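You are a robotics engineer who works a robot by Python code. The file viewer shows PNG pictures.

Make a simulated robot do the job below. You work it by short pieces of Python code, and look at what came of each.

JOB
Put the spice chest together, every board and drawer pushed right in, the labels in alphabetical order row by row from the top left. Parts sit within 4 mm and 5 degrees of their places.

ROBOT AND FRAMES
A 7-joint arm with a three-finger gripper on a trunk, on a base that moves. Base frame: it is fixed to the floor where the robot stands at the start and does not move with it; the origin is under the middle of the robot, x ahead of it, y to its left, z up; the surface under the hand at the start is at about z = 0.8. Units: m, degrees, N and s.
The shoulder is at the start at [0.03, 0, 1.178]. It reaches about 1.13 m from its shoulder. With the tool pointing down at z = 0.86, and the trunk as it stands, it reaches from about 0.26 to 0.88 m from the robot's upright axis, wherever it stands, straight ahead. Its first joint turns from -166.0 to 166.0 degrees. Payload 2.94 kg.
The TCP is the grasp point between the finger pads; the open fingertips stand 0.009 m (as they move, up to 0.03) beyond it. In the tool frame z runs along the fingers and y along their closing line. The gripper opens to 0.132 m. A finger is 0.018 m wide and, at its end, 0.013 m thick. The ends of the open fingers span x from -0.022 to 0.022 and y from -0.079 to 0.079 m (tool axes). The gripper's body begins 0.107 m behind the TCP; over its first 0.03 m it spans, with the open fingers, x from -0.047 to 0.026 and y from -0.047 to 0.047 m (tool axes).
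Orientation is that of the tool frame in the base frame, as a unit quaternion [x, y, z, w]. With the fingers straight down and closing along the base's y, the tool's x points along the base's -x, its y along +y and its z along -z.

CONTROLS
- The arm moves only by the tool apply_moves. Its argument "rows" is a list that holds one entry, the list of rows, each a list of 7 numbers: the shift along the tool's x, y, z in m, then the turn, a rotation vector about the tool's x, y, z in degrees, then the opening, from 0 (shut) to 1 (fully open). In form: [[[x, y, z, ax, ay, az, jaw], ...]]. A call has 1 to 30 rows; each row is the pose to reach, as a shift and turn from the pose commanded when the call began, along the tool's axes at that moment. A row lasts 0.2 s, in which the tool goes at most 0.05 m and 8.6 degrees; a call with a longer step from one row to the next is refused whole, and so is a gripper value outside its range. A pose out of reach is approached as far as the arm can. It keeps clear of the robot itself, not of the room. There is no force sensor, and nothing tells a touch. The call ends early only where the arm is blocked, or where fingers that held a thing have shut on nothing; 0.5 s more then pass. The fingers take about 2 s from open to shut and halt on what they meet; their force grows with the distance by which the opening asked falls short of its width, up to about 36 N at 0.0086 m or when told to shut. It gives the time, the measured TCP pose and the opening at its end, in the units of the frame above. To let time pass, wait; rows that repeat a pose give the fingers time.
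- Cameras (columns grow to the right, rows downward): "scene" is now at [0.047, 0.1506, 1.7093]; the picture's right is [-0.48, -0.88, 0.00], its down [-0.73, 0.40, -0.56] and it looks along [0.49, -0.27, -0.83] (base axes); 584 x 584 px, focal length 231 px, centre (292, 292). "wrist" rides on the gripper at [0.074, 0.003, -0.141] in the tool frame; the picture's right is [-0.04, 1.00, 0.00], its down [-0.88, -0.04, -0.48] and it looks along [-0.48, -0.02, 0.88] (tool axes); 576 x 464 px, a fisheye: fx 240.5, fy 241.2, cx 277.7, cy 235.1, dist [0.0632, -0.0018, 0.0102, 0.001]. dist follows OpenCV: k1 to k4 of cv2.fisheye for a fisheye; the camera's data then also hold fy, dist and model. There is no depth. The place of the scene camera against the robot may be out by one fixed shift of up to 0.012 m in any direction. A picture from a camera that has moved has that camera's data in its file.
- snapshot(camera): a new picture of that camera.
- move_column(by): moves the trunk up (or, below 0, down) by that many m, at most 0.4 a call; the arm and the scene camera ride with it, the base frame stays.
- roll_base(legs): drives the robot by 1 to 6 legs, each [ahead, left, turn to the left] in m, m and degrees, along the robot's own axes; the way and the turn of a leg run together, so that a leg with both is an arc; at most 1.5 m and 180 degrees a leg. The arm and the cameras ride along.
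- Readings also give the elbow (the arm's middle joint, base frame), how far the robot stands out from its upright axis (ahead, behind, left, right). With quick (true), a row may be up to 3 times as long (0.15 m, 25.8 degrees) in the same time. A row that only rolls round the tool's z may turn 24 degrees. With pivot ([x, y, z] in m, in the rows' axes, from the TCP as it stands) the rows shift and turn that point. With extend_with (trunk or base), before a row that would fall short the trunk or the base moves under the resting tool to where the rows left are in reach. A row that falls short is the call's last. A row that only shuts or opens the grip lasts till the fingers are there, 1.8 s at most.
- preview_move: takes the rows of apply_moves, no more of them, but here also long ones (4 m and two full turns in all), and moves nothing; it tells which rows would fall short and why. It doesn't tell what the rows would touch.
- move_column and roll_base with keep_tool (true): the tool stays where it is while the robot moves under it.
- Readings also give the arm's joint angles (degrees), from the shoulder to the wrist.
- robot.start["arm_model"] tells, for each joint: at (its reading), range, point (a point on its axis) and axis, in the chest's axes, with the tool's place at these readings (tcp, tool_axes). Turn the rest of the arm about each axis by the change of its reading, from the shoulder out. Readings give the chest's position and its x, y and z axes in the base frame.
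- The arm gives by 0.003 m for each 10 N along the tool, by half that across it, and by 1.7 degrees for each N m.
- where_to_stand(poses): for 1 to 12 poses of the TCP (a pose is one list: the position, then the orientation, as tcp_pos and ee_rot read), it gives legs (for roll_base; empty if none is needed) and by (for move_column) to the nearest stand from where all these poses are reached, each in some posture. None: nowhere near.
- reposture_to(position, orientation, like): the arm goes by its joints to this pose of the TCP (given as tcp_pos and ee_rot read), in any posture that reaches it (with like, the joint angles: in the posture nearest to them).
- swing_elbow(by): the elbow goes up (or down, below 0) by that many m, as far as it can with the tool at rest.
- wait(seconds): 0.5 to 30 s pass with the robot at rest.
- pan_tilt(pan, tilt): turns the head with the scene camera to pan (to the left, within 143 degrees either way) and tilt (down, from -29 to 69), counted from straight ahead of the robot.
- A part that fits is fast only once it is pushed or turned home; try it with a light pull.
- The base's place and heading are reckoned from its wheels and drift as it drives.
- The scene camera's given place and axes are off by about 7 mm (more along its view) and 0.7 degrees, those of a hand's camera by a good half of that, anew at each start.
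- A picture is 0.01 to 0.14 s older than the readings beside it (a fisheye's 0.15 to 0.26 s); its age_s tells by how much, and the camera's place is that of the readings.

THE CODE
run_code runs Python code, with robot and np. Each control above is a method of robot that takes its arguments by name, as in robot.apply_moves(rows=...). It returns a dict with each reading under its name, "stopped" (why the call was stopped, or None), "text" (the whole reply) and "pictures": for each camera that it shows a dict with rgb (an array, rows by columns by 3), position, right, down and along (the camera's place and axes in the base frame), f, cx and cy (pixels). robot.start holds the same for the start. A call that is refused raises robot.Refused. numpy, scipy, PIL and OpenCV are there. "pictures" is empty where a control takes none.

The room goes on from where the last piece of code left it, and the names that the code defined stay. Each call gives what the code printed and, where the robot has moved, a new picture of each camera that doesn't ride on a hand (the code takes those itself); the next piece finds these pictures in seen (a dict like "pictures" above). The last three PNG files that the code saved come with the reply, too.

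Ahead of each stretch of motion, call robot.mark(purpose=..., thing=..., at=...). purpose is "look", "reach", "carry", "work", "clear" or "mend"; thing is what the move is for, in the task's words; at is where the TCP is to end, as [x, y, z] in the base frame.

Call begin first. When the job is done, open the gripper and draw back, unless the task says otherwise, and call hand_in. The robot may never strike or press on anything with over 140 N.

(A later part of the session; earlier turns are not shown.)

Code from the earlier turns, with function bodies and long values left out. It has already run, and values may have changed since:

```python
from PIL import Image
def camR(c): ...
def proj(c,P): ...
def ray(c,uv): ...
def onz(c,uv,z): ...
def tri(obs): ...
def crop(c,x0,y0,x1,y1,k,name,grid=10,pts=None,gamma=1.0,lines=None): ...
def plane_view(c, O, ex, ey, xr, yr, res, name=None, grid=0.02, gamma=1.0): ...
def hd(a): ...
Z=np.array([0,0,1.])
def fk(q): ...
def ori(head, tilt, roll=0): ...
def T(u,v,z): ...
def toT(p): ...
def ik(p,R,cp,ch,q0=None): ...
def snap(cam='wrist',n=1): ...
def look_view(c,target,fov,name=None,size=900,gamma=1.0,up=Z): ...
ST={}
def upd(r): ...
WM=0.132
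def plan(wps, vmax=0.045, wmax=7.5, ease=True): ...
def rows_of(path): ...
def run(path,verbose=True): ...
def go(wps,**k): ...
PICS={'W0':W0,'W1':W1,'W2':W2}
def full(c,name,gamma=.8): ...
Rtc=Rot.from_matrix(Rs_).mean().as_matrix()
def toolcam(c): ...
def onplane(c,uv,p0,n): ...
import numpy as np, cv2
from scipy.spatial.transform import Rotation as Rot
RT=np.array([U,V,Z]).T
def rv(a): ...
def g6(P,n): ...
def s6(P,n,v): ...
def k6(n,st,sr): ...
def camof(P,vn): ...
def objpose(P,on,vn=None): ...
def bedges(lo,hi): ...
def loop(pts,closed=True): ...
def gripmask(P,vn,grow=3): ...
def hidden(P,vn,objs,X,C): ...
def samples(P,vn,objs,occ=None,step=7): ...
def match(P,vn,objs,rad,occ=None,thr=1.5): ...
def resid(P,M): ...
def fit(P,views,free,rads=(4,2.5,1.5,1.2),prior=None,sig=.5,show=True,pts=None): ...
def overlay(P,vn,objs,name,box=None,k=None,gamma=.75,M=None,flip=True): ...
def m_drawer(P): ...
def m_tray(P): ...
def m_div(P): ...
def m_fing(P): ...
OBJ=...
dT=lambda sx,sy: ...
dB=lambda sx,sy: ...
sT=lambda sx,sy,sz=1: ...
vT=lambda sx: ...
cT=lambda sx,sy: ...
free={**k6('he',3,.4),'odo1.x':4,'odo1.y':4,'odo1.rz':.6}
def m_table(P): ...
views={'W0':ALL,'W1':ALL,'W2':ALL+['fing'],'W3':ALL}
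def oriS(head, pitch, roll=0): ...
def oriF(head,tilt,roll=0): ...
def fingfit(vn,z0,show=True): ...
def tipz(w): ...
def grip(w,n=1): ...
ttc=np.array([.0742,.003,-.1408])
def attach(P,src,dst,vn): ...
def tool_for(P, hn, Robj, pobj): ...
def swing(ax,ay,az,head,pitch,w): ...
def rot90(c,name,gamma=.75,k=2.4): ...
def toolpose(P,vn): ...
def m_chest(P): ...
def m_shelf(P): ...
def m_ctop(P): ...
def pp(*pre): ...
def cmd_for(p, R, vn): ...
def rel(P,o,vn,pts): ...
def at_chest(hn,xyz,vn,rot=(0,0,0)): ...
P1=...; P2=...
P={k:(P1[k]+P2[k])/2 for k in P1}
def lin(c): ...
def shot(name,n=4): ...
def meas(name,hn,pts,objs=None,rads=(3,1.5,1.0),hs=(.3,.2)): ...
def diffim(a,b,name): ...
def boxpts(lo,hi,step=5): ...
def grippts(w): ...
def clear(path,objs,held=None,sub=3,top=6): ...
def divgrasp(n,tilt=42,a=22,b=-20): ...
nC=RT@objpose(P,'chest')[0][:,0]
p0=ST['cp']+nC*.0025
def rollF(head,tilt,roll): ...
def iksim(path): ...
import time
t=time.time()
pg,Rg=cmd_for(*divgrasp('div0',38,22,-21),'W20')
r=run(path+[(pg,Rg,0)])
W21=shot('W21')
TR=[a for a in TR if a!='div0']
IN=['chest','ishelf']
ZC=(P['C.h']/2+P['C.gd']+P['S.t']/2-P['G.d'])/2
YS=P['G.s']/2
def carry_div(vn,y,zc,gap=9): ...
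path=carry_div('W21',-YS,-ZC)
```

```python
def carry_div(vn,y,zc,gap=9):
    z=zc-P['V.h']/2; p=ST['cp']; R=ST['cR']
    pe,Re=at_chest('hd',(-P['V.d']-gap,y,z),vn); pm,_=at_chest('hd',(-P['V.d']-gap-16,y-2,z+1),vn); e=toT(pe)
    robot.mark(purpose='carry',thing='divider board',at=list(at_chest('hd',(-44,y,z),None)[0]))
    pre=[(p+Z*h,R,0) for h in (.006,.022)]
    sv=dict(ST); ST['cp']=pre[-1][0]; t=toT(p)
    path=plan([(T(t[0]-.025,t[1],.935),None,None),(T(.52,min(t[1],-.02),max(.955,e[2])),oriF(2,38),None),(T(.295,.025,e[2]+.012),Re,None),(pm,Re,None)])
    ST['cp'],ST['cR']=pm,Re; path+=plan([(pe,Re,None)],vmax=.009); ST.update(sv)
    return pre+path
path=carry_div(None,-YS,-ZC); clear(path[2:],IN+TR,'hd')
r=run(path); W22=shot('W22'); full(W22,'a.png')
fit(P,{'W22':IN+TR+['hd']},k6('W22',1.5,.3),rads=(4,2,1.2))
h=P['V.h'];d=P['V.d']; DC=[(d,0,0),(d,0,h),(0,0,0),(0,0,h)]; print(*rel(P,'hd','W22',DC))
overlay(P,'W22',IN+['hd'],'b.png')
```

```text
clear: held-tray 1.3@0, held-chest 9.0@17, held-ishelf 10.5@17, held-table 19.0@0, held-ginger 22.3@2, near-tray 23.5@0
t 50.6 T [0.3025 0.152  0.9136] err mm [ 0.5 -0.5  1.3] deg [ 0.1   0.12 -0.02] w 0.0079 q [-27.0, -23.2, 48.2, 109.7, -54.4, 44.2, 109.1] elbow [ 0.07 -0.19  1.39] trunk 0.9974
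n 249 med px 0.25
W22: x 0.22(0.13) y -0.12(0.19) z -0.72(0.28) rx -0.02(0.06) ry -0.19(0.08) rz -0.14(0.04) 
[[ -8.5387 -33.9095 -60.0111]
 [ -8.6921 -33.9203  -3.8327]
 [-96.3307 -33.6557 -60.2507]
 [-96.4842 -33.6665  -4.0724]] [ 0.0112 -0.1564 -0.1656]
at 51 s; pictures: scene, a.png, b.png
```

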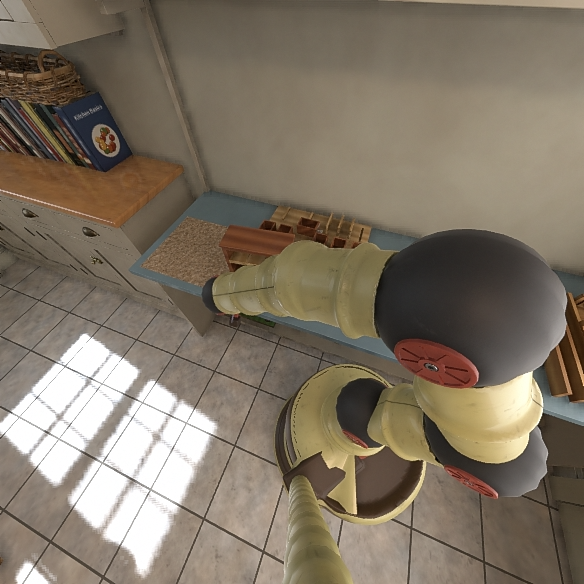

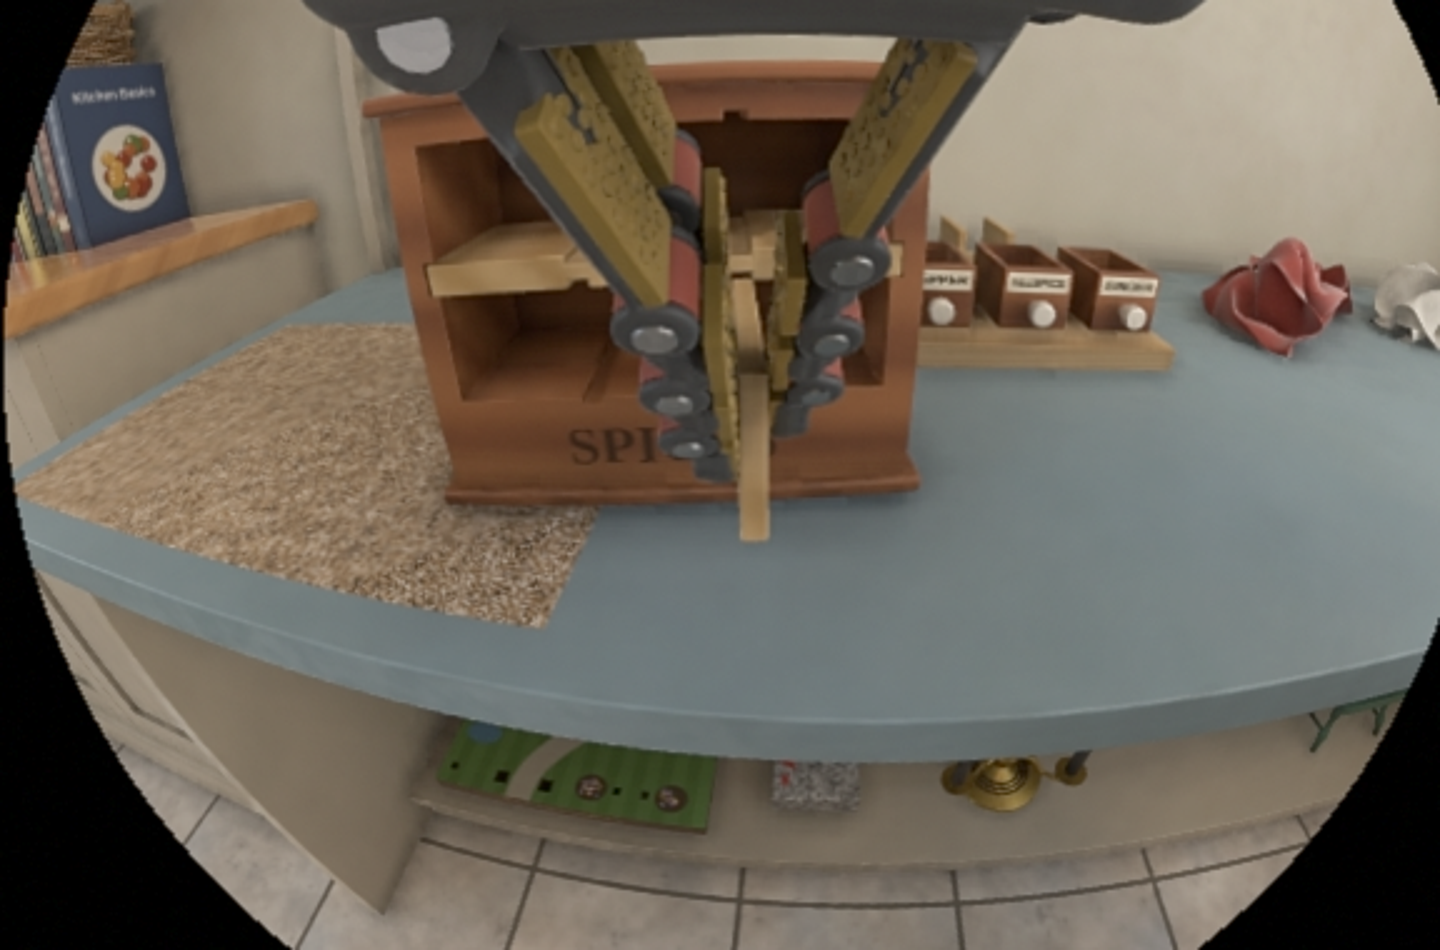

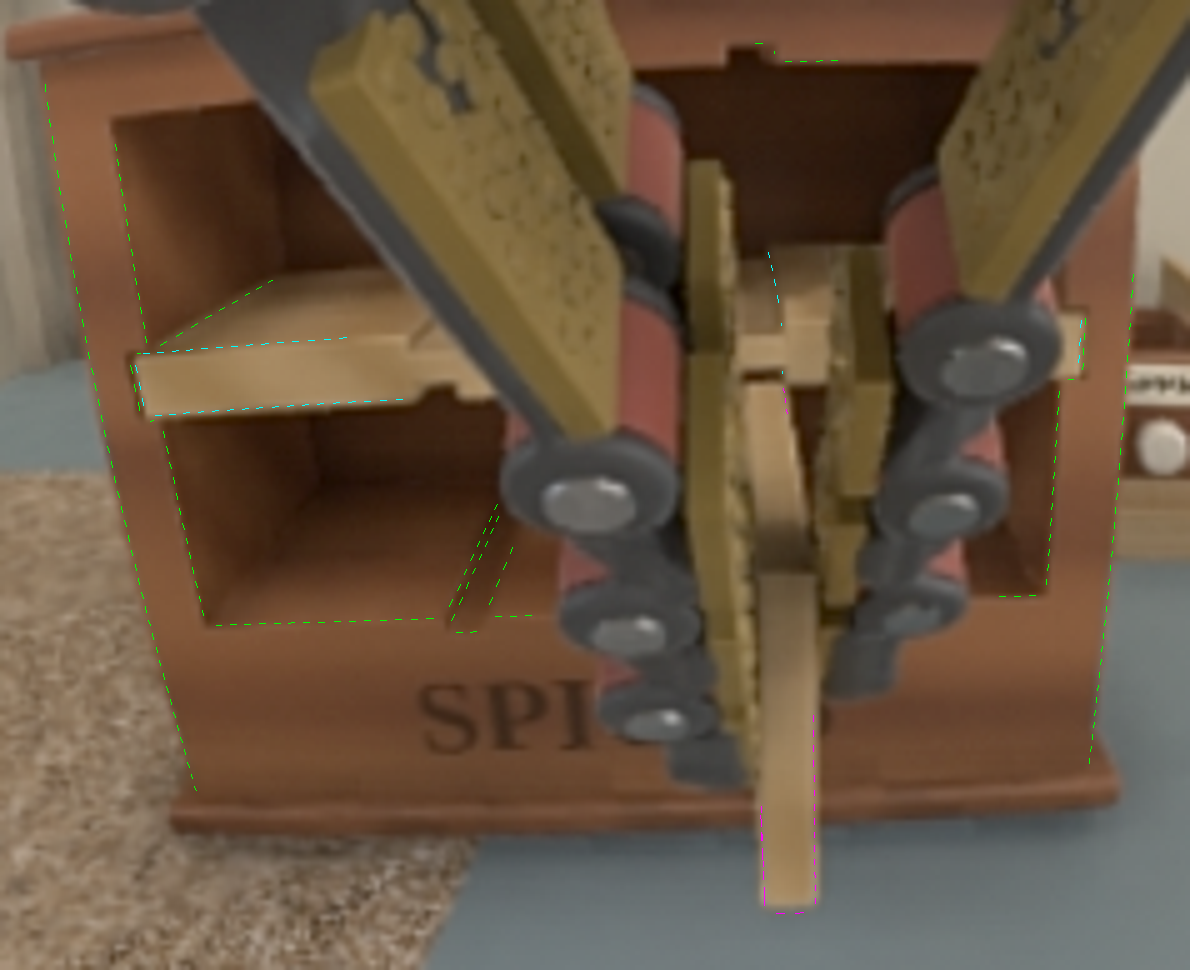

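```python
def gripmask(P,vn,grow=2):
    c=PICS[vn]
    if 'mask' in c: return c['mask']
    w=c.get('w',.132)*1000; cam=camof(P,vn); R,p=toolpose(P,vn); tz=tipz(w)
    m=np.zeros((464,576),np.uint8)
    def hull(pts):
        pts=np.array(pts,float); pts=np.array([a*(1-t)+b*t for a in pts for b in pts for t in (0,.25,.5)])
        cv2.fillConvexPoly(m,cv2.convexHull(proj(cam,pts@R.T+p).round().astype(np.int32)),1)
    for s,xs in ((-1,(-9,9)),(1,(-22,22))):
        hull([(x,s*(w/2+y),z) for x in xs for y,z in ((0,tz),(11,tz),(13,tz-6),(13,tz-80),(0.5,tz-80))])
        for zc,rr in ((tz-29,6.5),(tz-55,7.2),(tz-82,8)):
            hull([(x,s*(w/2+12+rr*np.cos(a)),zc+rr*np.sin(a)) for x in (xs[0],xs[1]+1) for a in np.linspace(0,6.28,10)])
        k=np.array([w/2+12,tz-82]); b=np.array([33.,-112]); n=np.array([-(b-k)[1],(b-k)[0]]); n/=np.linalg.norm(n)
        hull([(x,s*q[0],q[1]) for x in xs for q in (k+5*n,k-10*n,b+5*n,b-10*n)])
    m[359:]=1
    yy,xx=np.mgrid[:464,:576]; m[np.hypot(xx-277.7,yy-235.1)>290]=1; m[:3]=1; m[:,:3]=1
    c['mask']=cv2.dilate(m,np.ones((2*grow+1,2*grow+1),np.uint8)); return c['mask']
def m_hdiv(P):
    t,d,h=P['V.t']/2,P['V.d'],P['V.h']; b=P.get('V.b',0)
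    return [((0,-t,b),(0,t,b)),((0,-t,h),(0,t,h)),((d,-t,h),(d,t-1,h)),((45,-t,h),(d,-t,h)),((0,-t,b),(0,-t,30)),((0,t,b),(0,t,17))],[((0,-t,b),(d,t,h))]
OBJ['hd']['m']=m_hdiv; OBJ['hd']['nomask']=True
Q=dict(P); fit(Q,{'W22':IN+TR+['hd']},{**k6('W22',1,.25),**k6('hd',.4,.25),'V.b':1},rads=(3,2,1.2))
b=Q['V.b']; DC=[(d,0,b),(d,0,h),(0,0,b),(0,0,h)]; print(*rel(Q,'hd','W22',DC))
Q2=dict(P); fit(Q2,{'W22':IN+['hd']},{**k6('W22',1,.25),**k6('hd',.4,.25),'V.b':1},rads=(3,2,1.2)); print(*rel(Q2,'hd','W22',DC))
overlay(Q,'W22',IN+TR+['hd'],'a.png',box=(90,150,440,360))
overlay(Q,'W22',IN+['hd'],'b.png',box=(250,155,310,295),k=8)
A=np.hstack([c['rgb'][215:295,255:305][::-1,::-1] for c in (W21,W22)]); Image.fromarray(A).resize((1200,960),Image.BICUBIC).save('c.png')
```

```text
n 254 med px 0.23
W22: x 0.19(0.11) y -0.04(0.16) z -0.54(0.24) rx -0.05(0.06) ry -0.14(0.08) rz -0.16(0.04) 
hd: x -5.30(0.38) y -0.41(0.18) z -56.53(0.29) rx 0.05(0.23) ry 0.02(0.22) rz -0.01(0.22) 
V: b 0.52(0.84) 
[[ -8.6529 -34.3315 -59.575 ]
 [ -8.7367 -34.3656  -3.9197]
 [-96.445  -34.0291 -59.7071]
 [-96.5288 -34.0632  -4.0518]] [ 0.0353 -0.0863 -0.1973]
n 106 med px 0.18
W22: x 1.21(0.31) y 0.33(0.38) z -0.09(0.34) rx -0.14(0.09) ry 0.05(0.17) rz -0.27(0.17) 
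hd: x -5.30(0.38) y -0.41(0.18) z -56.53(0.29) rx 0.05(0.23) ry 0.02(0.22) rz -0.01(0.22) 
V: b 0.52(0.84) 
[[ -7.7935 -34.3154 -59.411 ]
 [ -7.6823 -34.2951  -3.7557]
 [-95.5848 -33.8465 -59.2358]
 [-95.4736 -33.8262  -3.5805]] [-0.0212  0.1144 -0.306 ]
at 51 s; pictures: a.png, b.png, c.png
```

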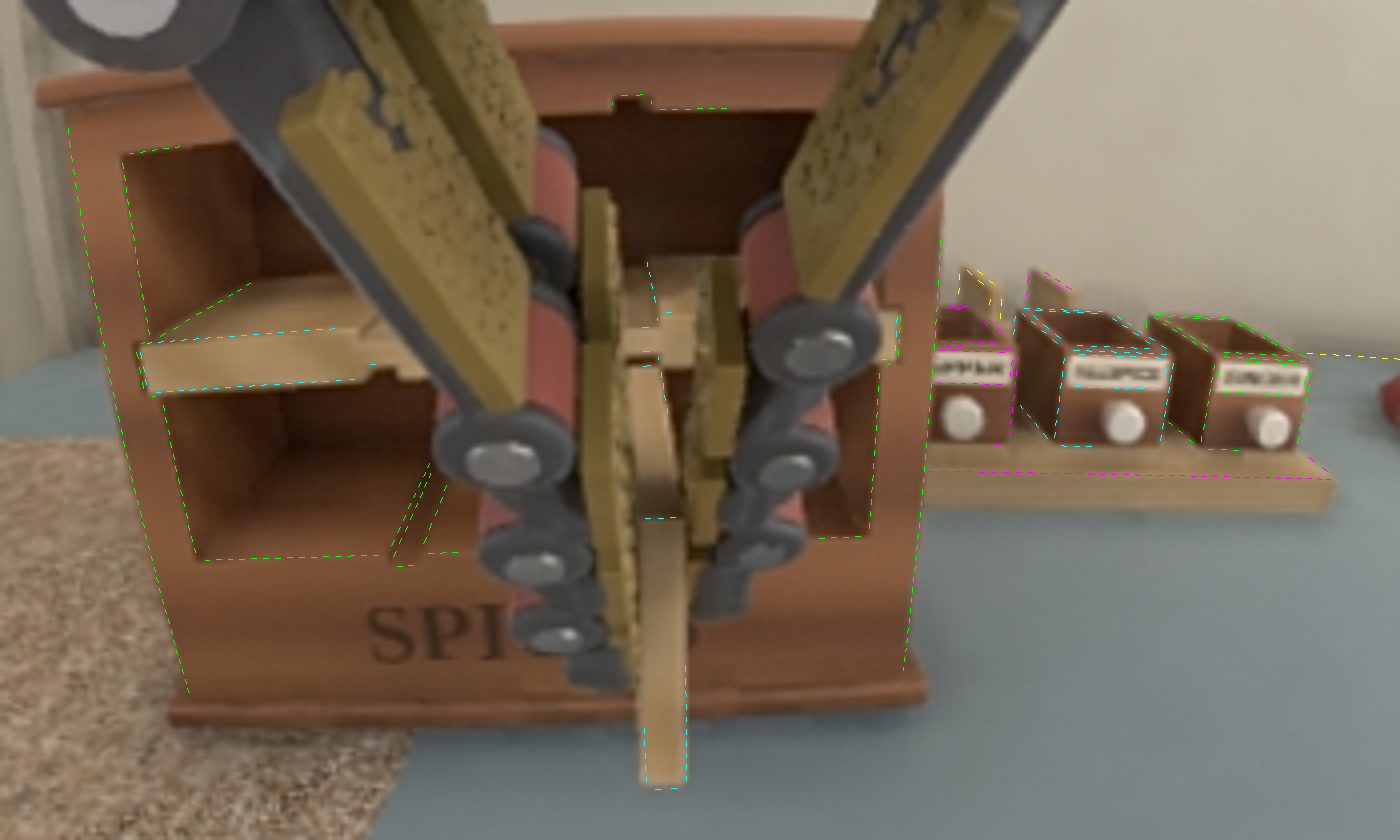

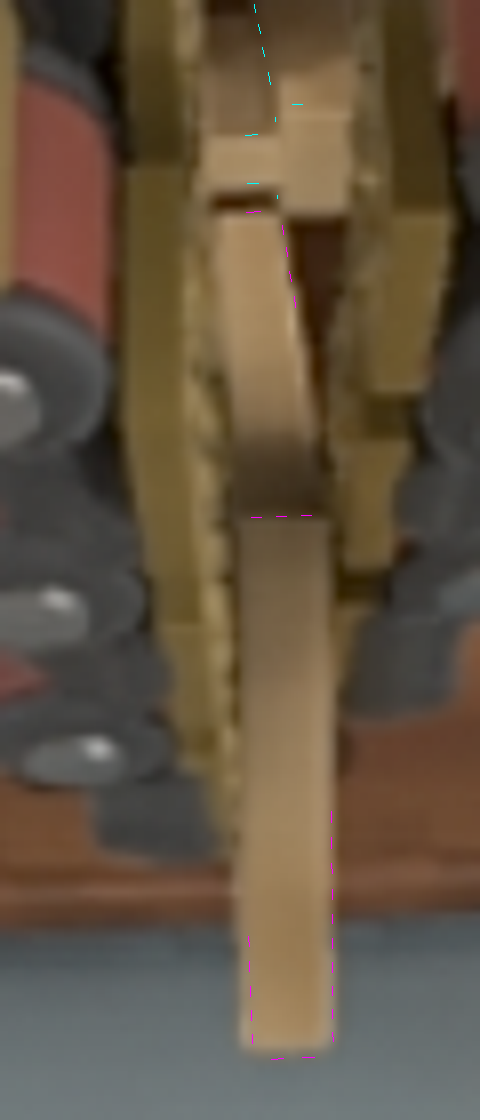

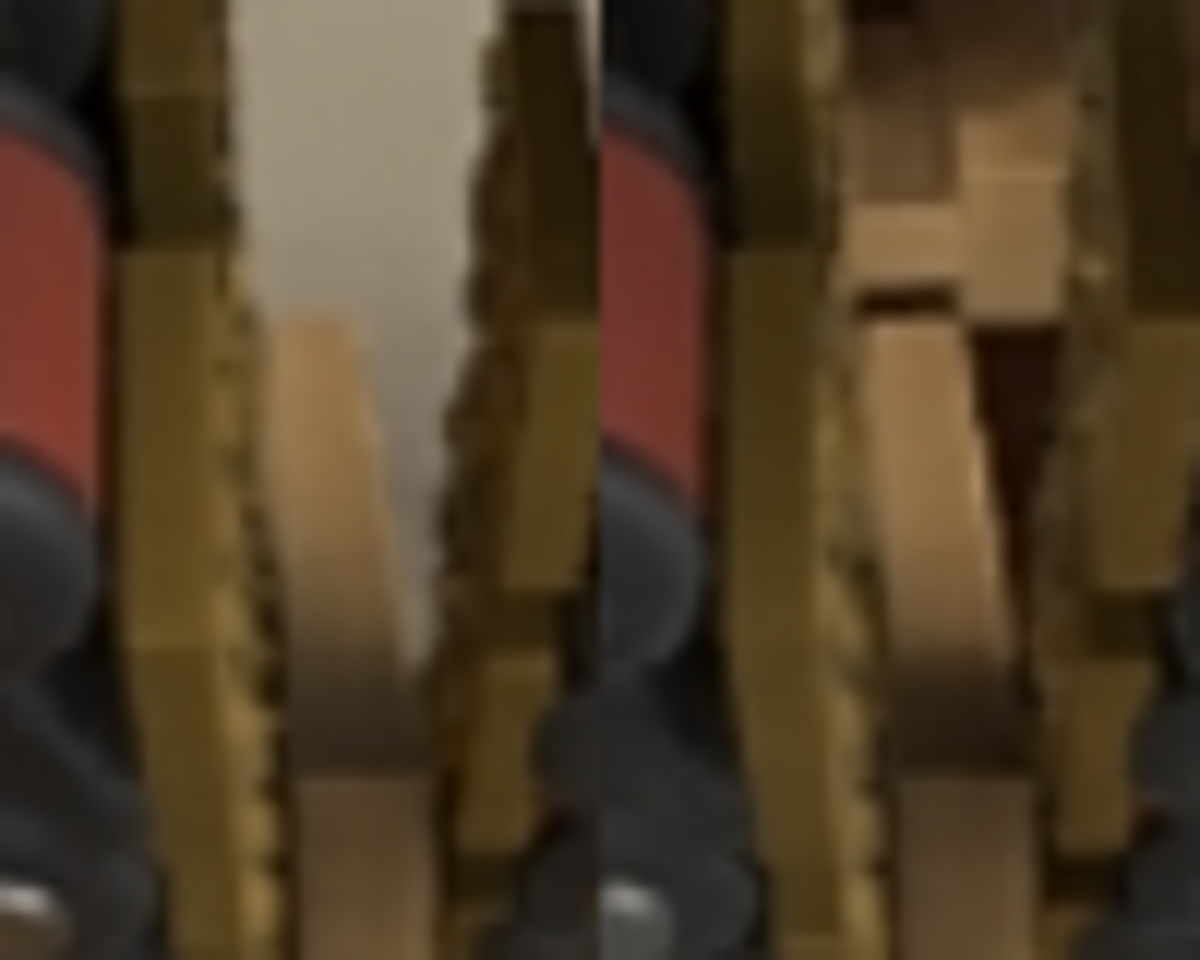

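```python
_match=match
def match(P,vn,objs,rad,occ=None,thr=1.2):
    M=_match(P,vn,objs,rad,occ,thr)
    for m in M:
        if OBJ[m['o']].get('boost'): m['w']=np.clip(m['w']*OBJ[m['o']]['boost'],0,2)
    return M
OBJ['hd']['boost']=4; OBJ['chest']['boost']=1.6; OBJ['ishelf']['boost']=1.6
fit(P,{'W22':IN+TR+['hd']},{**k6('W22',1,.25),**k6('hd',.4,.25),'V.b':1,'V.t':.5},rads=(3,2,1.2))
b=P['V.b']; DC=[(d,0,b),(d,0,h),(0,0,b),(0,0,h)]; print(*rel(P,'hd','W22',DC))
def divz(zc): return zc-(P['V.h']+P['V.b'])/2
r=go([at_chest('hd',(-d-1.8,-YS,divz(-ZC)),'W22')+(None,)],vmax=.004)
W23=meas('W23','hd',DC,IN+TR,hs=(.1,.05))
def zoom(c,box,name,k=10,gamma=.7):
    x0,y0,x1,y1=box; Image.fromarray((255*(c['rgb'][y0:y1,x0:x1][::-1,::-1]/255.)**gamma).astype(np.uint8)).resize(((x1-x0)*k,(y1-y0)*k),Image.BICUBIC).save(name)
zoom(W23,(250,230,310,295),'a.png',12)
```

```text
n 254 med px 0.30
W22: x 0.28(0.10) y 0.06(0.13) z -0.45(0.21) rx -0.08(0.05) ry -0.09(0.07) rz -0.18(0.04) 
hd: x -5.29(0.37) y -0.05(0.12) z -56.64(0.21) rx 0.02(0.22) ry 0.03(0.17) rz -0.02(0.18) 
V: b 1.56(0.42) t 8.33(0.20) 
[[ -8.5886 -33.941  -58.6603]
 [ -8.6056 -33.9231  -4.0455]
 [-96.3806 -33.6004 -58.6879]
 [-96.3977 -33.5825  -4.0731]] [-0.0188 -0.0179 -0.2223]
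t 51.3 T [0.3076 0.1526 0.9134] err mm [-1.  -1.1  1.5] deg [ 0.05  0.2  -0.24] w 0.0079 q [-26.1, -22.8, 48.2, 109.3, -54.6, 43.7, 108.6] elbow [ 0.07 -0.18  1.39] trunk 0.9974
n 269 med px 0.27
W23: x 0.13(0.10) y -1.00(0.11) z -0.21(0.18) rx -0.07(0.05) ry -0.12(0.07) rz -0.31(0.03) 
hd: x -5.29(0.10) y -0.05(0.07) z -56.66(0.09) rx 0.02(0.05) ry 0.04(0.05) rz -0.02(0.05) 
[[ -2.55 -34.9  -58.93]
 [ -2.54 -34.88  -4.32]
 [-90.34 -34.51 -58.91]
 [-90.33 -34.5   -4.3 ]] [-0.02  0.01 -0.25]
at 51 s; pictures: scene, a.png
```

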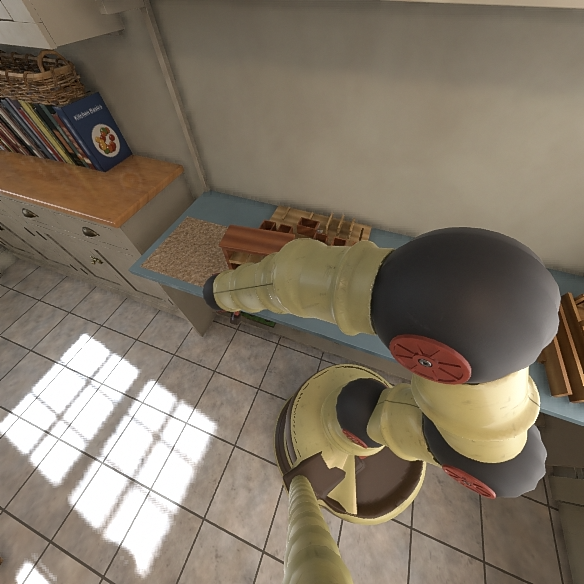

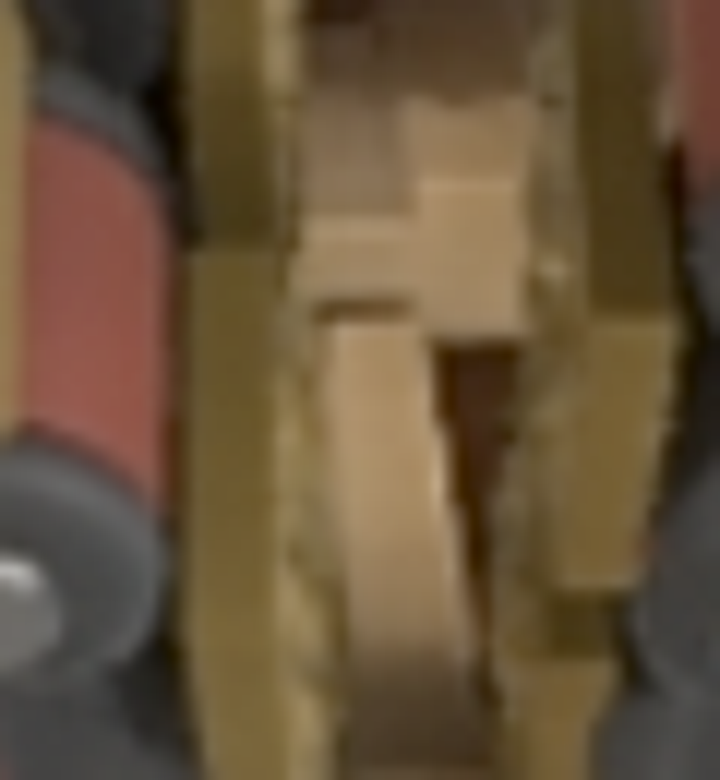

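```python
r=run([at_chest('hd',(-d-1.0,-YS,divz(-ZC)),'W23')+(0,)])
W24=meas('W24','hd',DC,IN+TR,hs=(.1,.05)); zoom(W24,(250,230,310,295),'a.png',12)
Rc=objpose(P,'chest')[0]
for vn in ['W11','W12','W13','W14','W15','W16','W17','W20','W21','W22','W23','W24']:
    c=PICS[vn]; R,p=toolpose(P,vn); Rm=camR(c)@Rtc.T
    print(vn,((p-toT(c['cp'])*1000)@Rc).round(1),np.degrees(Rot.from_matrix(R@c['cR'].T@RT).as_rotvec()).round(2),'tcp',(toT(c['tcp']-c['cp'])*1000@Rc).round(1),'cam',(toT(c['position']-Rm@ttc-c['cp'])*1000@Rc).round(1))
```

```text
t 51.8 T [0.3088 0.1545 0.9113] err mm [-1.3 -0.4 -0.4] deg [-0.11  0.06  0.05] w 0.0079 q [-25.9, -22.8, 48.2, 109.3, -54.8, 43.3, 108.2] elbow [ 0.07 -0.19  1.39] trunk 0.9974
n 238 med px 0.36
W24: x -0.43(0.13) y -1.08(0.12) z 1.06(0.20) rx -0.10(0.05) ry -0.00(0.07) rz -0.47(0.04) 
hd: x -5.29(0.10) y -0.04(0.07) z -56.68(0.09) rx 0.02(0.05) ry 0.04(0.05) rz -0.02(0.05) 
[[ -1.51 -33.47 -58.44]
 [ -1.41 -33.39  -3.82]
 [-89.3  -33.46 -58.27]
 [-89.2  -33.39  -3.65]] [-0.08  0.11 -0.01]
W11 [0.2 0.2 0.2] [-0.25  0.11  0.13] tcp [-0.7 -1.7  2.4] cam [-1.2 -1.1  0.7]
W12 [-0.3  0.2 -0.3] [0.07 0.07 0.2 ] tcp [-0.9  0.4  1.9] cam [-0.1 -0.2  1.2]
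W13 [ 1.1 -1.7 -0.1] [-0.26  0.1  -0.08] tcp [ 0.2 -1.6  2. ] cam [-0.4 -1.5 -0.7]
W14 [-0.9 -0.6  0.7] [-0.26  0.11  0.05] tcp [-0.1 -1.   0.3] cam [-0.4 -0.7 -0.8]
W15 [-0.8 -0.2  0.7] [-0.3  -0.03  0.2 ] tcp [ 0.1 -0.9  2.5] cam [ 0.1 -0.7  1.7]
W16 [ 0.2 -0.7  0.5] [-0.08 -0.05  0.38] tcp [-0.1  0.2  0.8] cam [0.4 0.3 1.2]
W17 [ 0.1 -0.4  0.7] [0.08 0.06 0.14] tcp [ 1.3 -1.1  1.4] cam [ 1.  -0.5  0.6]
W20 [-0.4 -0.6  1.1] [-0.2  -0.11 -0.1 ] tcp [-1.3 -0.7  2.8] cam [-0.8 -0.9  1. ]
W21 [-1.1 -0.5  1.8] [ 0.02  0.27 -0.27] tcp [-1.8 -1.   2.2] cam [-1.4 -1.2  2. ]
W22 [ 0.4 -0.1 -0.1] [-0.03 -0.06 -0.2 ] tcp [ 0.4 -0.6  1.3] cam [ 0.1 -0.1  0.3]
W23 [-0.3 -1.2  0.1] [-0.05 -0.05 -0.45] tcp [-1.2 -0.9  1.5] cam [-0.5 -0.2 -0.2]
W24 [-0.7 -1.2  0.9] [-0.14  0.05 -0.46] tcp [-1.3 -0.3 -0.4] cam [ 0.5 -0.8 -0.6]
at 52 s; pictures: scene, a.png
```

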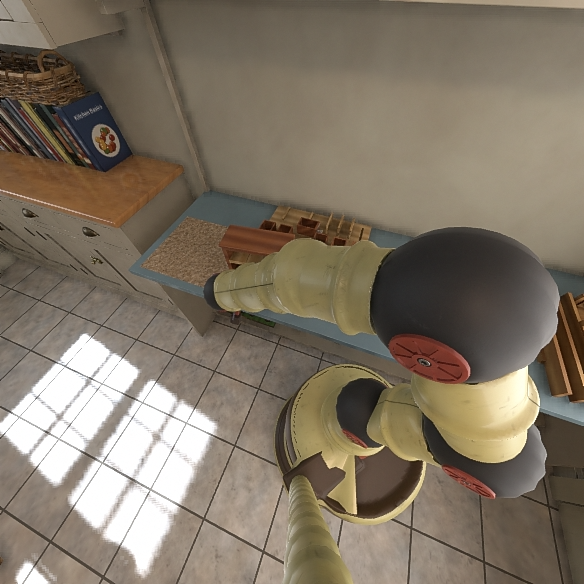

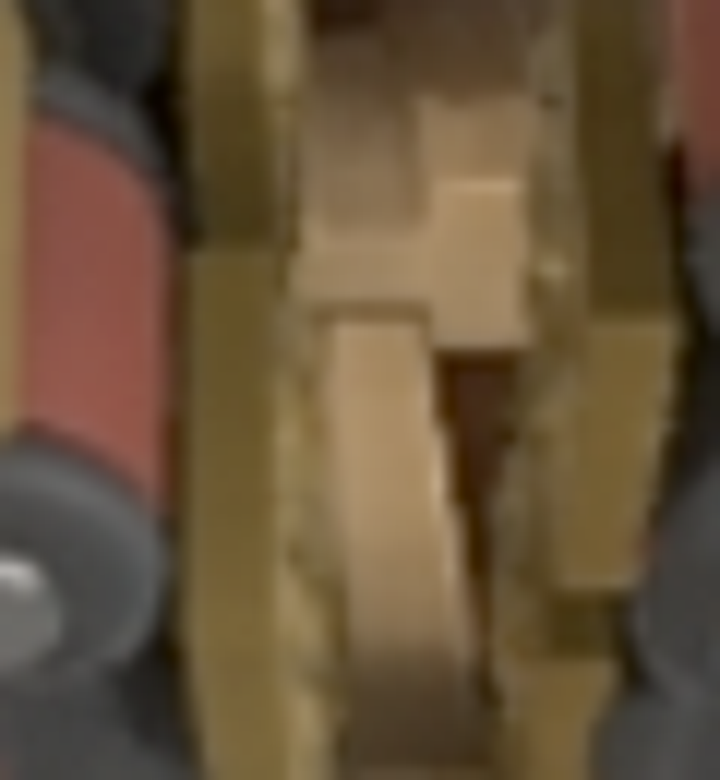

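```python
robot.mark(purpose='work',thing='divider board',at=list(at_chest('hd',(-44,-YS,divz(-ZC)),None)[0]))
r=run([at_chest('hd',(-d+x,-YS+.3,divz(-ZC)),'W24')+(0,) for x in (-.3,2,5,8)])
W25=meas('W25','hd',DC,IN+TR,hs=(.6,.5),rads=(4,2,1.2)); zoom(W25,(250,230,310,295),'a.png',12)
overlay(P,'W25',IN+TR+['hd'],'b.png',box=(90,150,440,360))
```

```text
t 53.1 T [0.32   0.1574 0.9114] err mm [0.7 0.9 0.5] deg [-0.32  0.02 -0.24] w 0.0079 q [-24.7, -22.0, 48.2, 108.5, -55.2, 42.9, 107.6] elbow [ 0.07 -0.18  1.39] trunk 0.9973
n 270 med px 0.32
W25: x 1.04(0.10) y -0.64(0.10) z 1.03(0.15) rx -0.20(0.05) ry 0.19(0.07) rz -0.22(0.03) 
hd: x -5.24(0.52) y -0.04(0.14) z -56.95(0.27) rx 0.00(0.38) ry 0.37(0.24) rz -0.22(0.28) 
[[  9.86 -32.75 -59.69]
 [ 10.35 -32.56  -5.08]
 [-77.93 -32.61 -58.9 ]
 [-77.44 -32.42  -4.29]] [-0.2   0.51 -0.09]
at 53 s; pictures: scene, a.png, b.png
```

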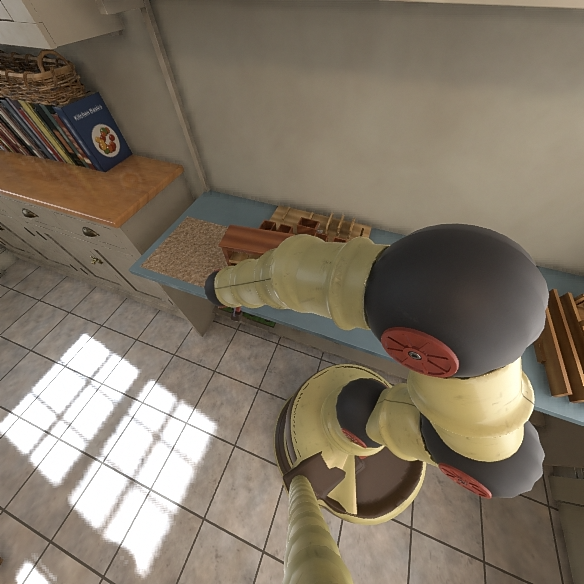

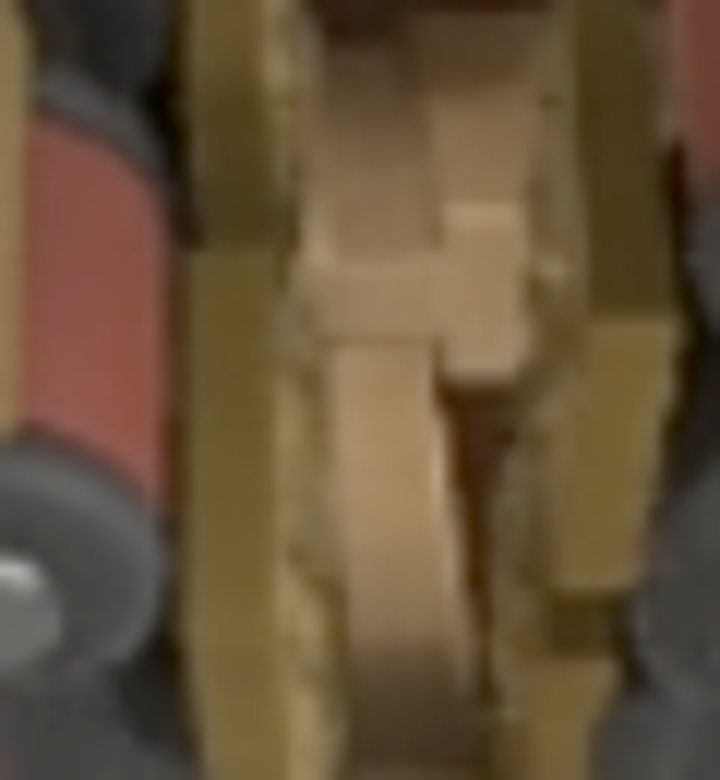

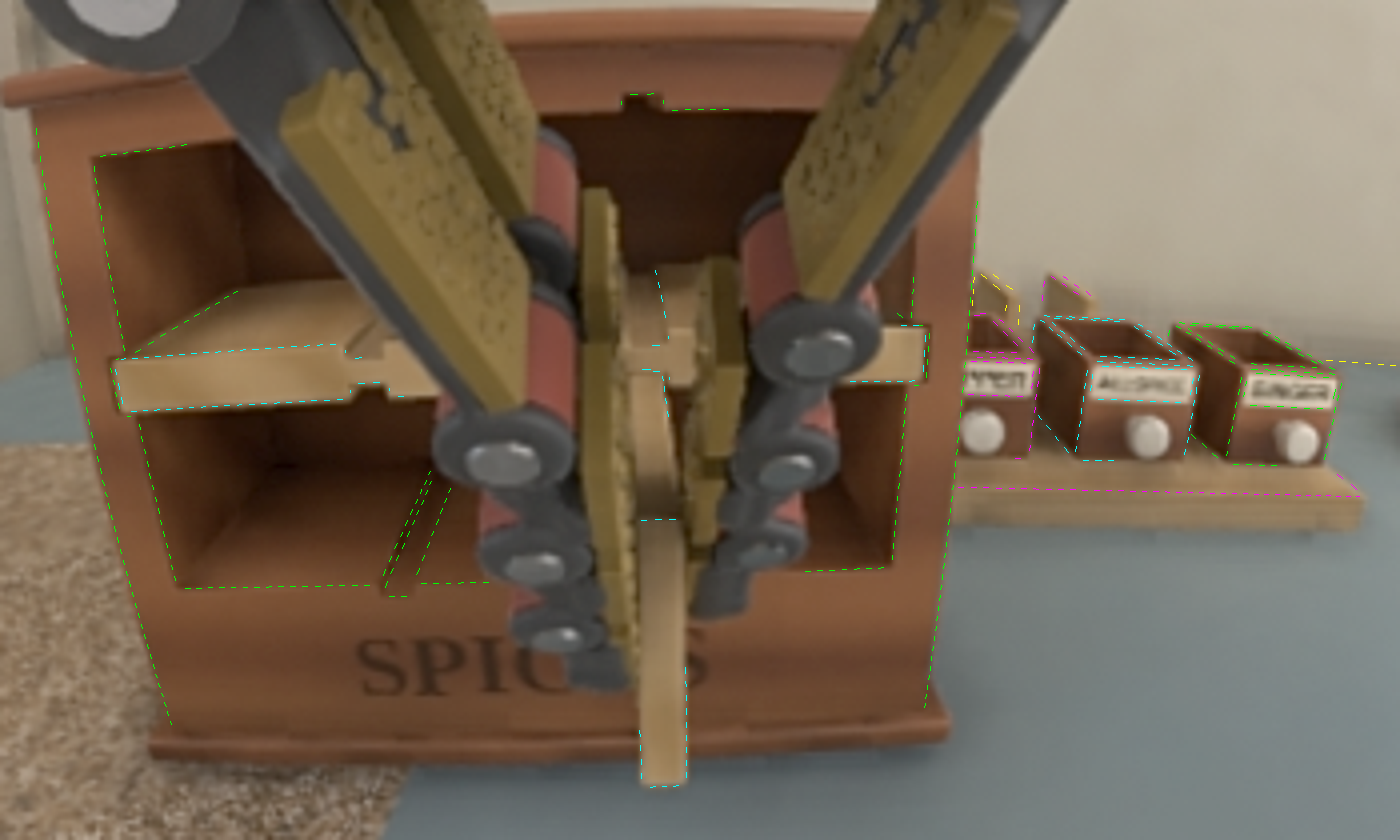

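```python
s6(P,'hd',(-5.29,-.04,-56.68,.02,.04,-.02))
def tip_at(x,y,z,tilt,vn,w=8):
    Rc,pc=objpose(P,'chest'); R=oriF(P['chest.rz'],tilt); p=RT@(pc+Rc@np.array([x,y,z],float))/1000-R[:,2]*tipz(w)/1000
    return cmd_for(p,R,vn) if vn else (p,R)
def slide_regrip(y,zc,vn):
    r=go([at_chest('hd',(-42,y,divz(zc)-.4),vn)+(None,)],vmax=.013)
    p,R=tip_at(-42+3.5,y,zc-15.9,44,vn)
    path=[(ST['cp'],ST['cR'],.015/WM)]; sv=dict(ST); ST['jaw']=.015/WM
    path+=plan([(p,R,None)],vmax=.018); ST.update(sv); path+=[(p,R,0)]
    clear(path,IN); return run(path)
r=slide_regrip(-YS,-ZC,'W25')
W26=shot('W26')
OBJ['dLR']=dict(m=m_div,parent='chest',boost=2.5)
def m_div2(P):
    lo,hi=(0,-P['V.t']/2,P['V.b']),(P['V.d'],P['V.t']/2,P['V.h']); return bedges(lo,hi),[(lo,hi)]
OBJ['dLR']['m']=m_div2; s6(P,'dLR',(-42,-YS,divz(-ZC)-.5,0,0,0))
fit(P,{'W26':IN+TR+['dLR']},{**k6('W26',1,.25),'dLR.x':3,'dLR.y':.5,'dLR.z':.7},rads=(4,2,1.2))
overlay(P,'W26',IN+TR+['dLR'],'b.png',box=(70,130,460,360))
```

```text
t 54.2 T [0.3545 0.1604 0.9123] err mm [-0.5 -0.1  2.2] deg [-0.32  0.11  0.05] w 0.0079 q [-19.8, -20.1, 48.2, 106.4, -56.5, 40.0, 104.6] elbow [ 0.08 -0.17  1.38] trunk 0.9974
clear: far-ishelf 8.4@0, thumb-ishelf 21.5@0, far-chest 32.1@2, thumb-chest 33.0@2, near-ishelf 34.4@0, near-chest 35.7@1
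t 56.8 T [0.3352 0.1582 0.8876] err mm [0.  0.6 2. ] deg [ 0.1  -0.05  0.08] w 0.0079 q [-25.6, -23.3, 56.6, 106.2, -68.6, 43.5, 120.9] elbow [ 0.07 -0.16  1.37] trunk 0.9974
n 265 med px 0.31
W26: x 1.14(0.08) y -0.24(0.08) z 0.44(0.12) rx 0.01(0.04) ry -0.21(0.06) rz -0.18(0.03) 
dLR: x -42.00(3.00) y -33.40(0.50) z -61.13(0.70)
at 57 s; pictures: scene, b.png
```

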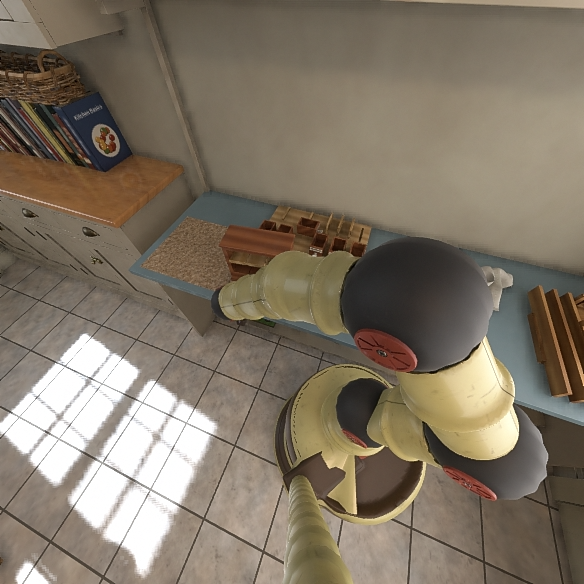

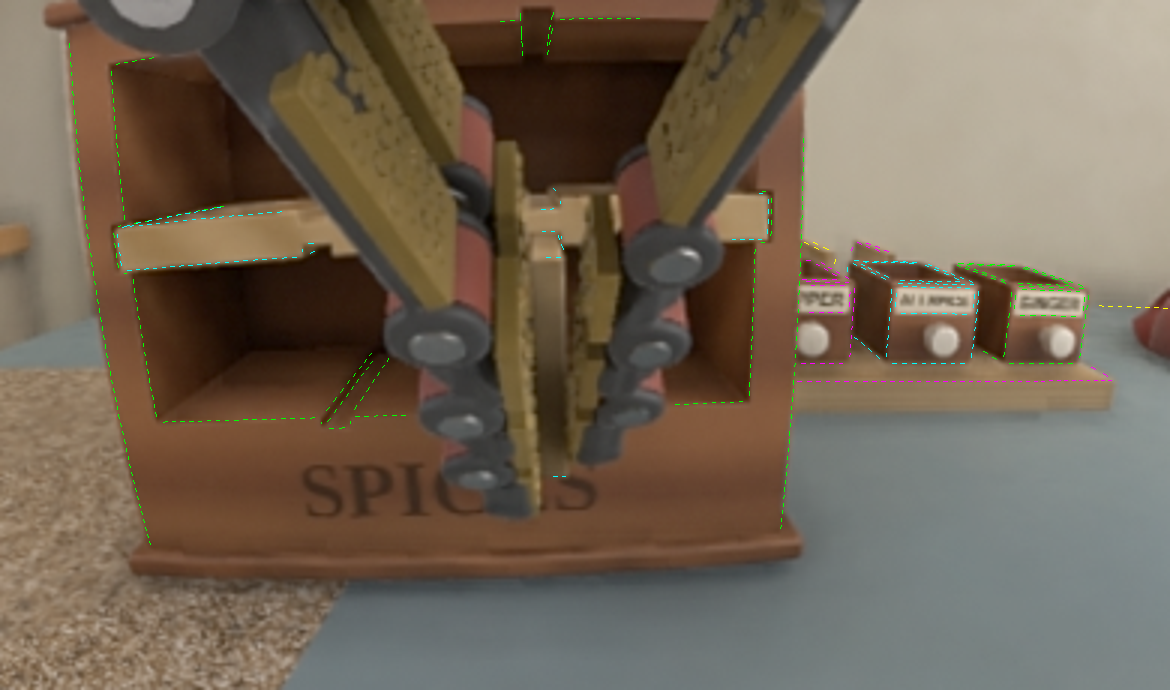

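```python
def m_dfront(P):
    t,d,h,b=P['V.t']/2,P['V.d'],P['V.h'],P['V.b']
    return [((0,-t,b),(0,t,b)),((0,-t,h),(0,t,h))],[((0,-t,b),(d,t,h))]
def hold2(src,vn):
    attach(P,src,'hd2',vn); OBJ['hd2'].update(m=m_dfront,nomask=True,boost=5)
    fit(P,{vn:['hd2']},{'hd2.x':2,'hd2.z':.5},rads=(3,1.5)); print(rel(P,'hd2',vn,[(0,0,P['V.b']),(0,0,P['V.h'])])[0])
hold2('dLR','W26')
def meas_load(name,hn,objs,free_h=None,pt=(0,0,0)):
    c=shot(name); c['load']=1; Q=dict(P)
    fit(Q,{name:objs+([hn] if free_h else [])},{**k6(name,1.5,.3),'chest.x':1.5,'chest.y':.7,'chest.rz':.3,**(free_h or {})},rads=(5,3,1.5,1.1))
    Rc=objpose(Q,'chest')[0]; print(name,'part',rel(Q,hn,name,[pt])[0].round(2),'arm give',((toolpose(Q,name)[1]-toT(ST['cp'])*1000)@Rc).round(2)); c['Q']=Q; return c
def push_div(y,zc,vn,over=2.7):
    x0=rel(P,'hd2',vn,[(0,0,0)])[0][0,0]; p=ST['cp'].copy(); R=ST['cR']; D=(1.5-x0)/1000
    path=plan([(p+nC*(D-.004),R,None)],vmax=.013)+[(p+nC*(D+e/1000),R,0) for e in (0,over)]
    clear(path[:-1],IN); run(path); return p+nC*D
nC=RT@objpose(P,'chest')[0][:,0]
ph=push_div(-YS,-ZC,'W26'); W27=meas_load('W27','hd2',IN+TR)
overlay(W27['Q'],'W27',IN+TR+['hd2'],'b.png',box=(40,110,500,360))
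```

```text
n 2 med px 0.72
hd2: x 14.76(0.93) z -32.34(0.39) 
[[-41.8157 -33.4005 -59.773 ]
 [-41.8157 -33.4005  -5.1582]]
clear: thumb-chest 4.9@5, near-chest 5.1@5, far-ishelf 6.0@5, far-chest 12.0@5, thumb-ishelf 18.9@5, near-ishelf 31.9@5
t 58.5 T [0.3773 0.1639 0.8873] err mm [-3.5 -0.   1.8] deg [ 0.16 -0.03  0.23] w 0.0079 q [-19.5, -20.8, 56.6, 103.0, -70.8, 39.9, 117.8] elbow [ 0.09 -0.15  1.36] trunk 0.9969
n 295 med px 0.20
W27: x -0.63(0.16) y 0.07(0.48) z 0.29(0.06) rx -0.12(0.03) ry -0.09(0.05) rz -0.16(0.07) 
chest: x 385.49(0.15) y 198.49(0.47) rz 8.51(0.10) 
W27 part [[  1.22 -33.48 -61.17]] arm give [-3.72  0.4   1.34]
at 59 s; pictures: scene, b.png
```

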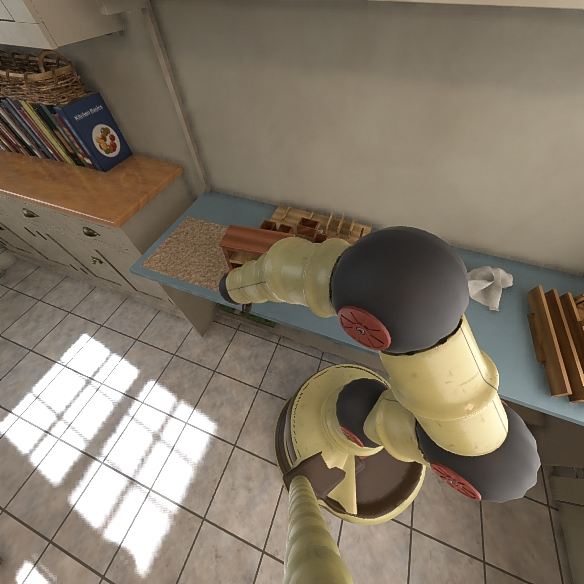

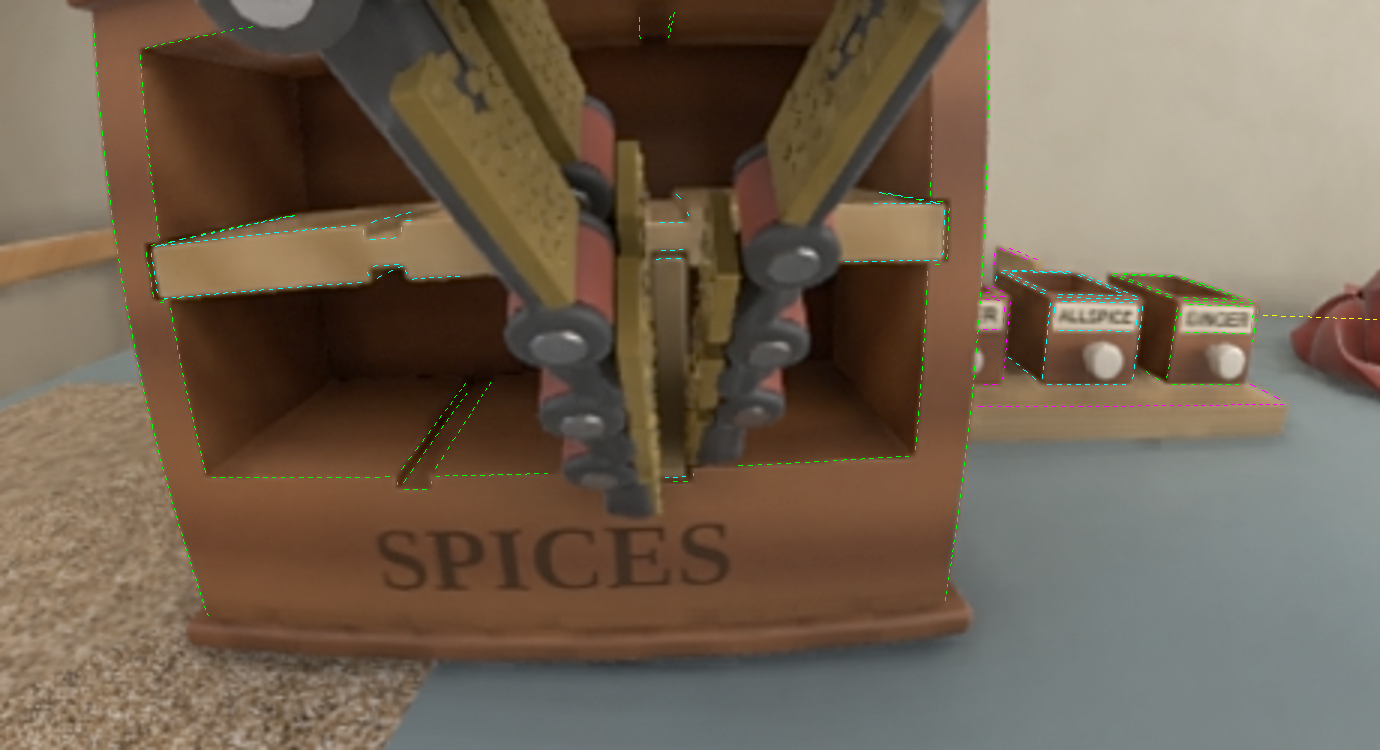

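```python
r=run([(ph+nC*e/1000,ST['cR'],0) for e in (-1,-3.5)]); W28=meas_load('W28','hd2',IN+TR)
for vn in ('W22','W24','W26','W19','W17'):
    Q=dict(P); fit(Q,{vn:(IN if vn!='W17' else ['chest'])+TR},{**k6(vn,1.5,.3),'chest.x':3,'chest.y':1,'chest.rz':.6},rads=(3,1.5,1.1))
diffim(W27,W28,'a.png')
```

```text
t 59.3 T [0.3758 0.1625 0.8869] err mm [ 1.2 -0.6  1.4] deg [ 0.09 -0.2   0.18] w 0.0079 q [-20.2, -21.2, 56.7, 103.3, -70.7, 40.5, 118.2] elbow [ 0.08 -0.15  1.36] trunk 0.9973
n 296 med px 0.23
W28: x -0.88(0.15) y 0.87(0.47) z 0.19(0.06) rx -0.20(0.03) ry -0.04(0.05) rz -0.17(0.07) 
chest: x 385.96(0.15) y 198.48(0.45) rz 8.73(0.10) 
W28 part [[ -1.6  -33.12 -61.07]] arm give [0.21 0.69 1.43]
n 255 med px 0.19
W22: x 0.01(0.10) y 0.89(0.46) z -0.35(0.21) rx -0.13(0.06) ry -0.10(0.07) rz -0.21(0.04) 
chest: x 387.02(0.19) y 198.58(0.41) rz 8.35(0.19) 
n 263 med px 0.20
W24: x 0.01(0.10) y -0.07(0.43) z 0.61(0.18) rx -0.06(0.06) ry -0.12(0.07) rz -0.72(0.04) 
chest: x 387.09(0.17) y 198.76(0.37) rz 8.23(0.17) 
n 270 med px 0.20
W26: x 0.99(0.09) y -0.10(0.40) z 0.41(0.13) rx -0.00(0.04) ry -0.25(0.06) rz -0.16(0.04) 
chest: x 387.05(0.15) y 198.02(0.39) rz 8.44(0.14) 
n 311 med px 0.18
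W19: x 1.70(0.77) y -0.07(0.57) z -0.95(0.03) rx 0.02(0.02) ry -0.02(0.04) rz 0.10(0.14) 
chest: x 388.05(0.79) y 197.80(0.56) rz 8.07(0.14) 
n 278 med px 0.17
W17: x 0.66(0.75) y -0.13(0.58) z 0.24(0.05) rx 0.06(0.03) ry 0.01(0.04) rz 0.12(0.14) 
chest: x 389.07(0.77) y 198.09(0.56) rz 7.83(0.14)
at 59 s; pictures: scene, a.png
```

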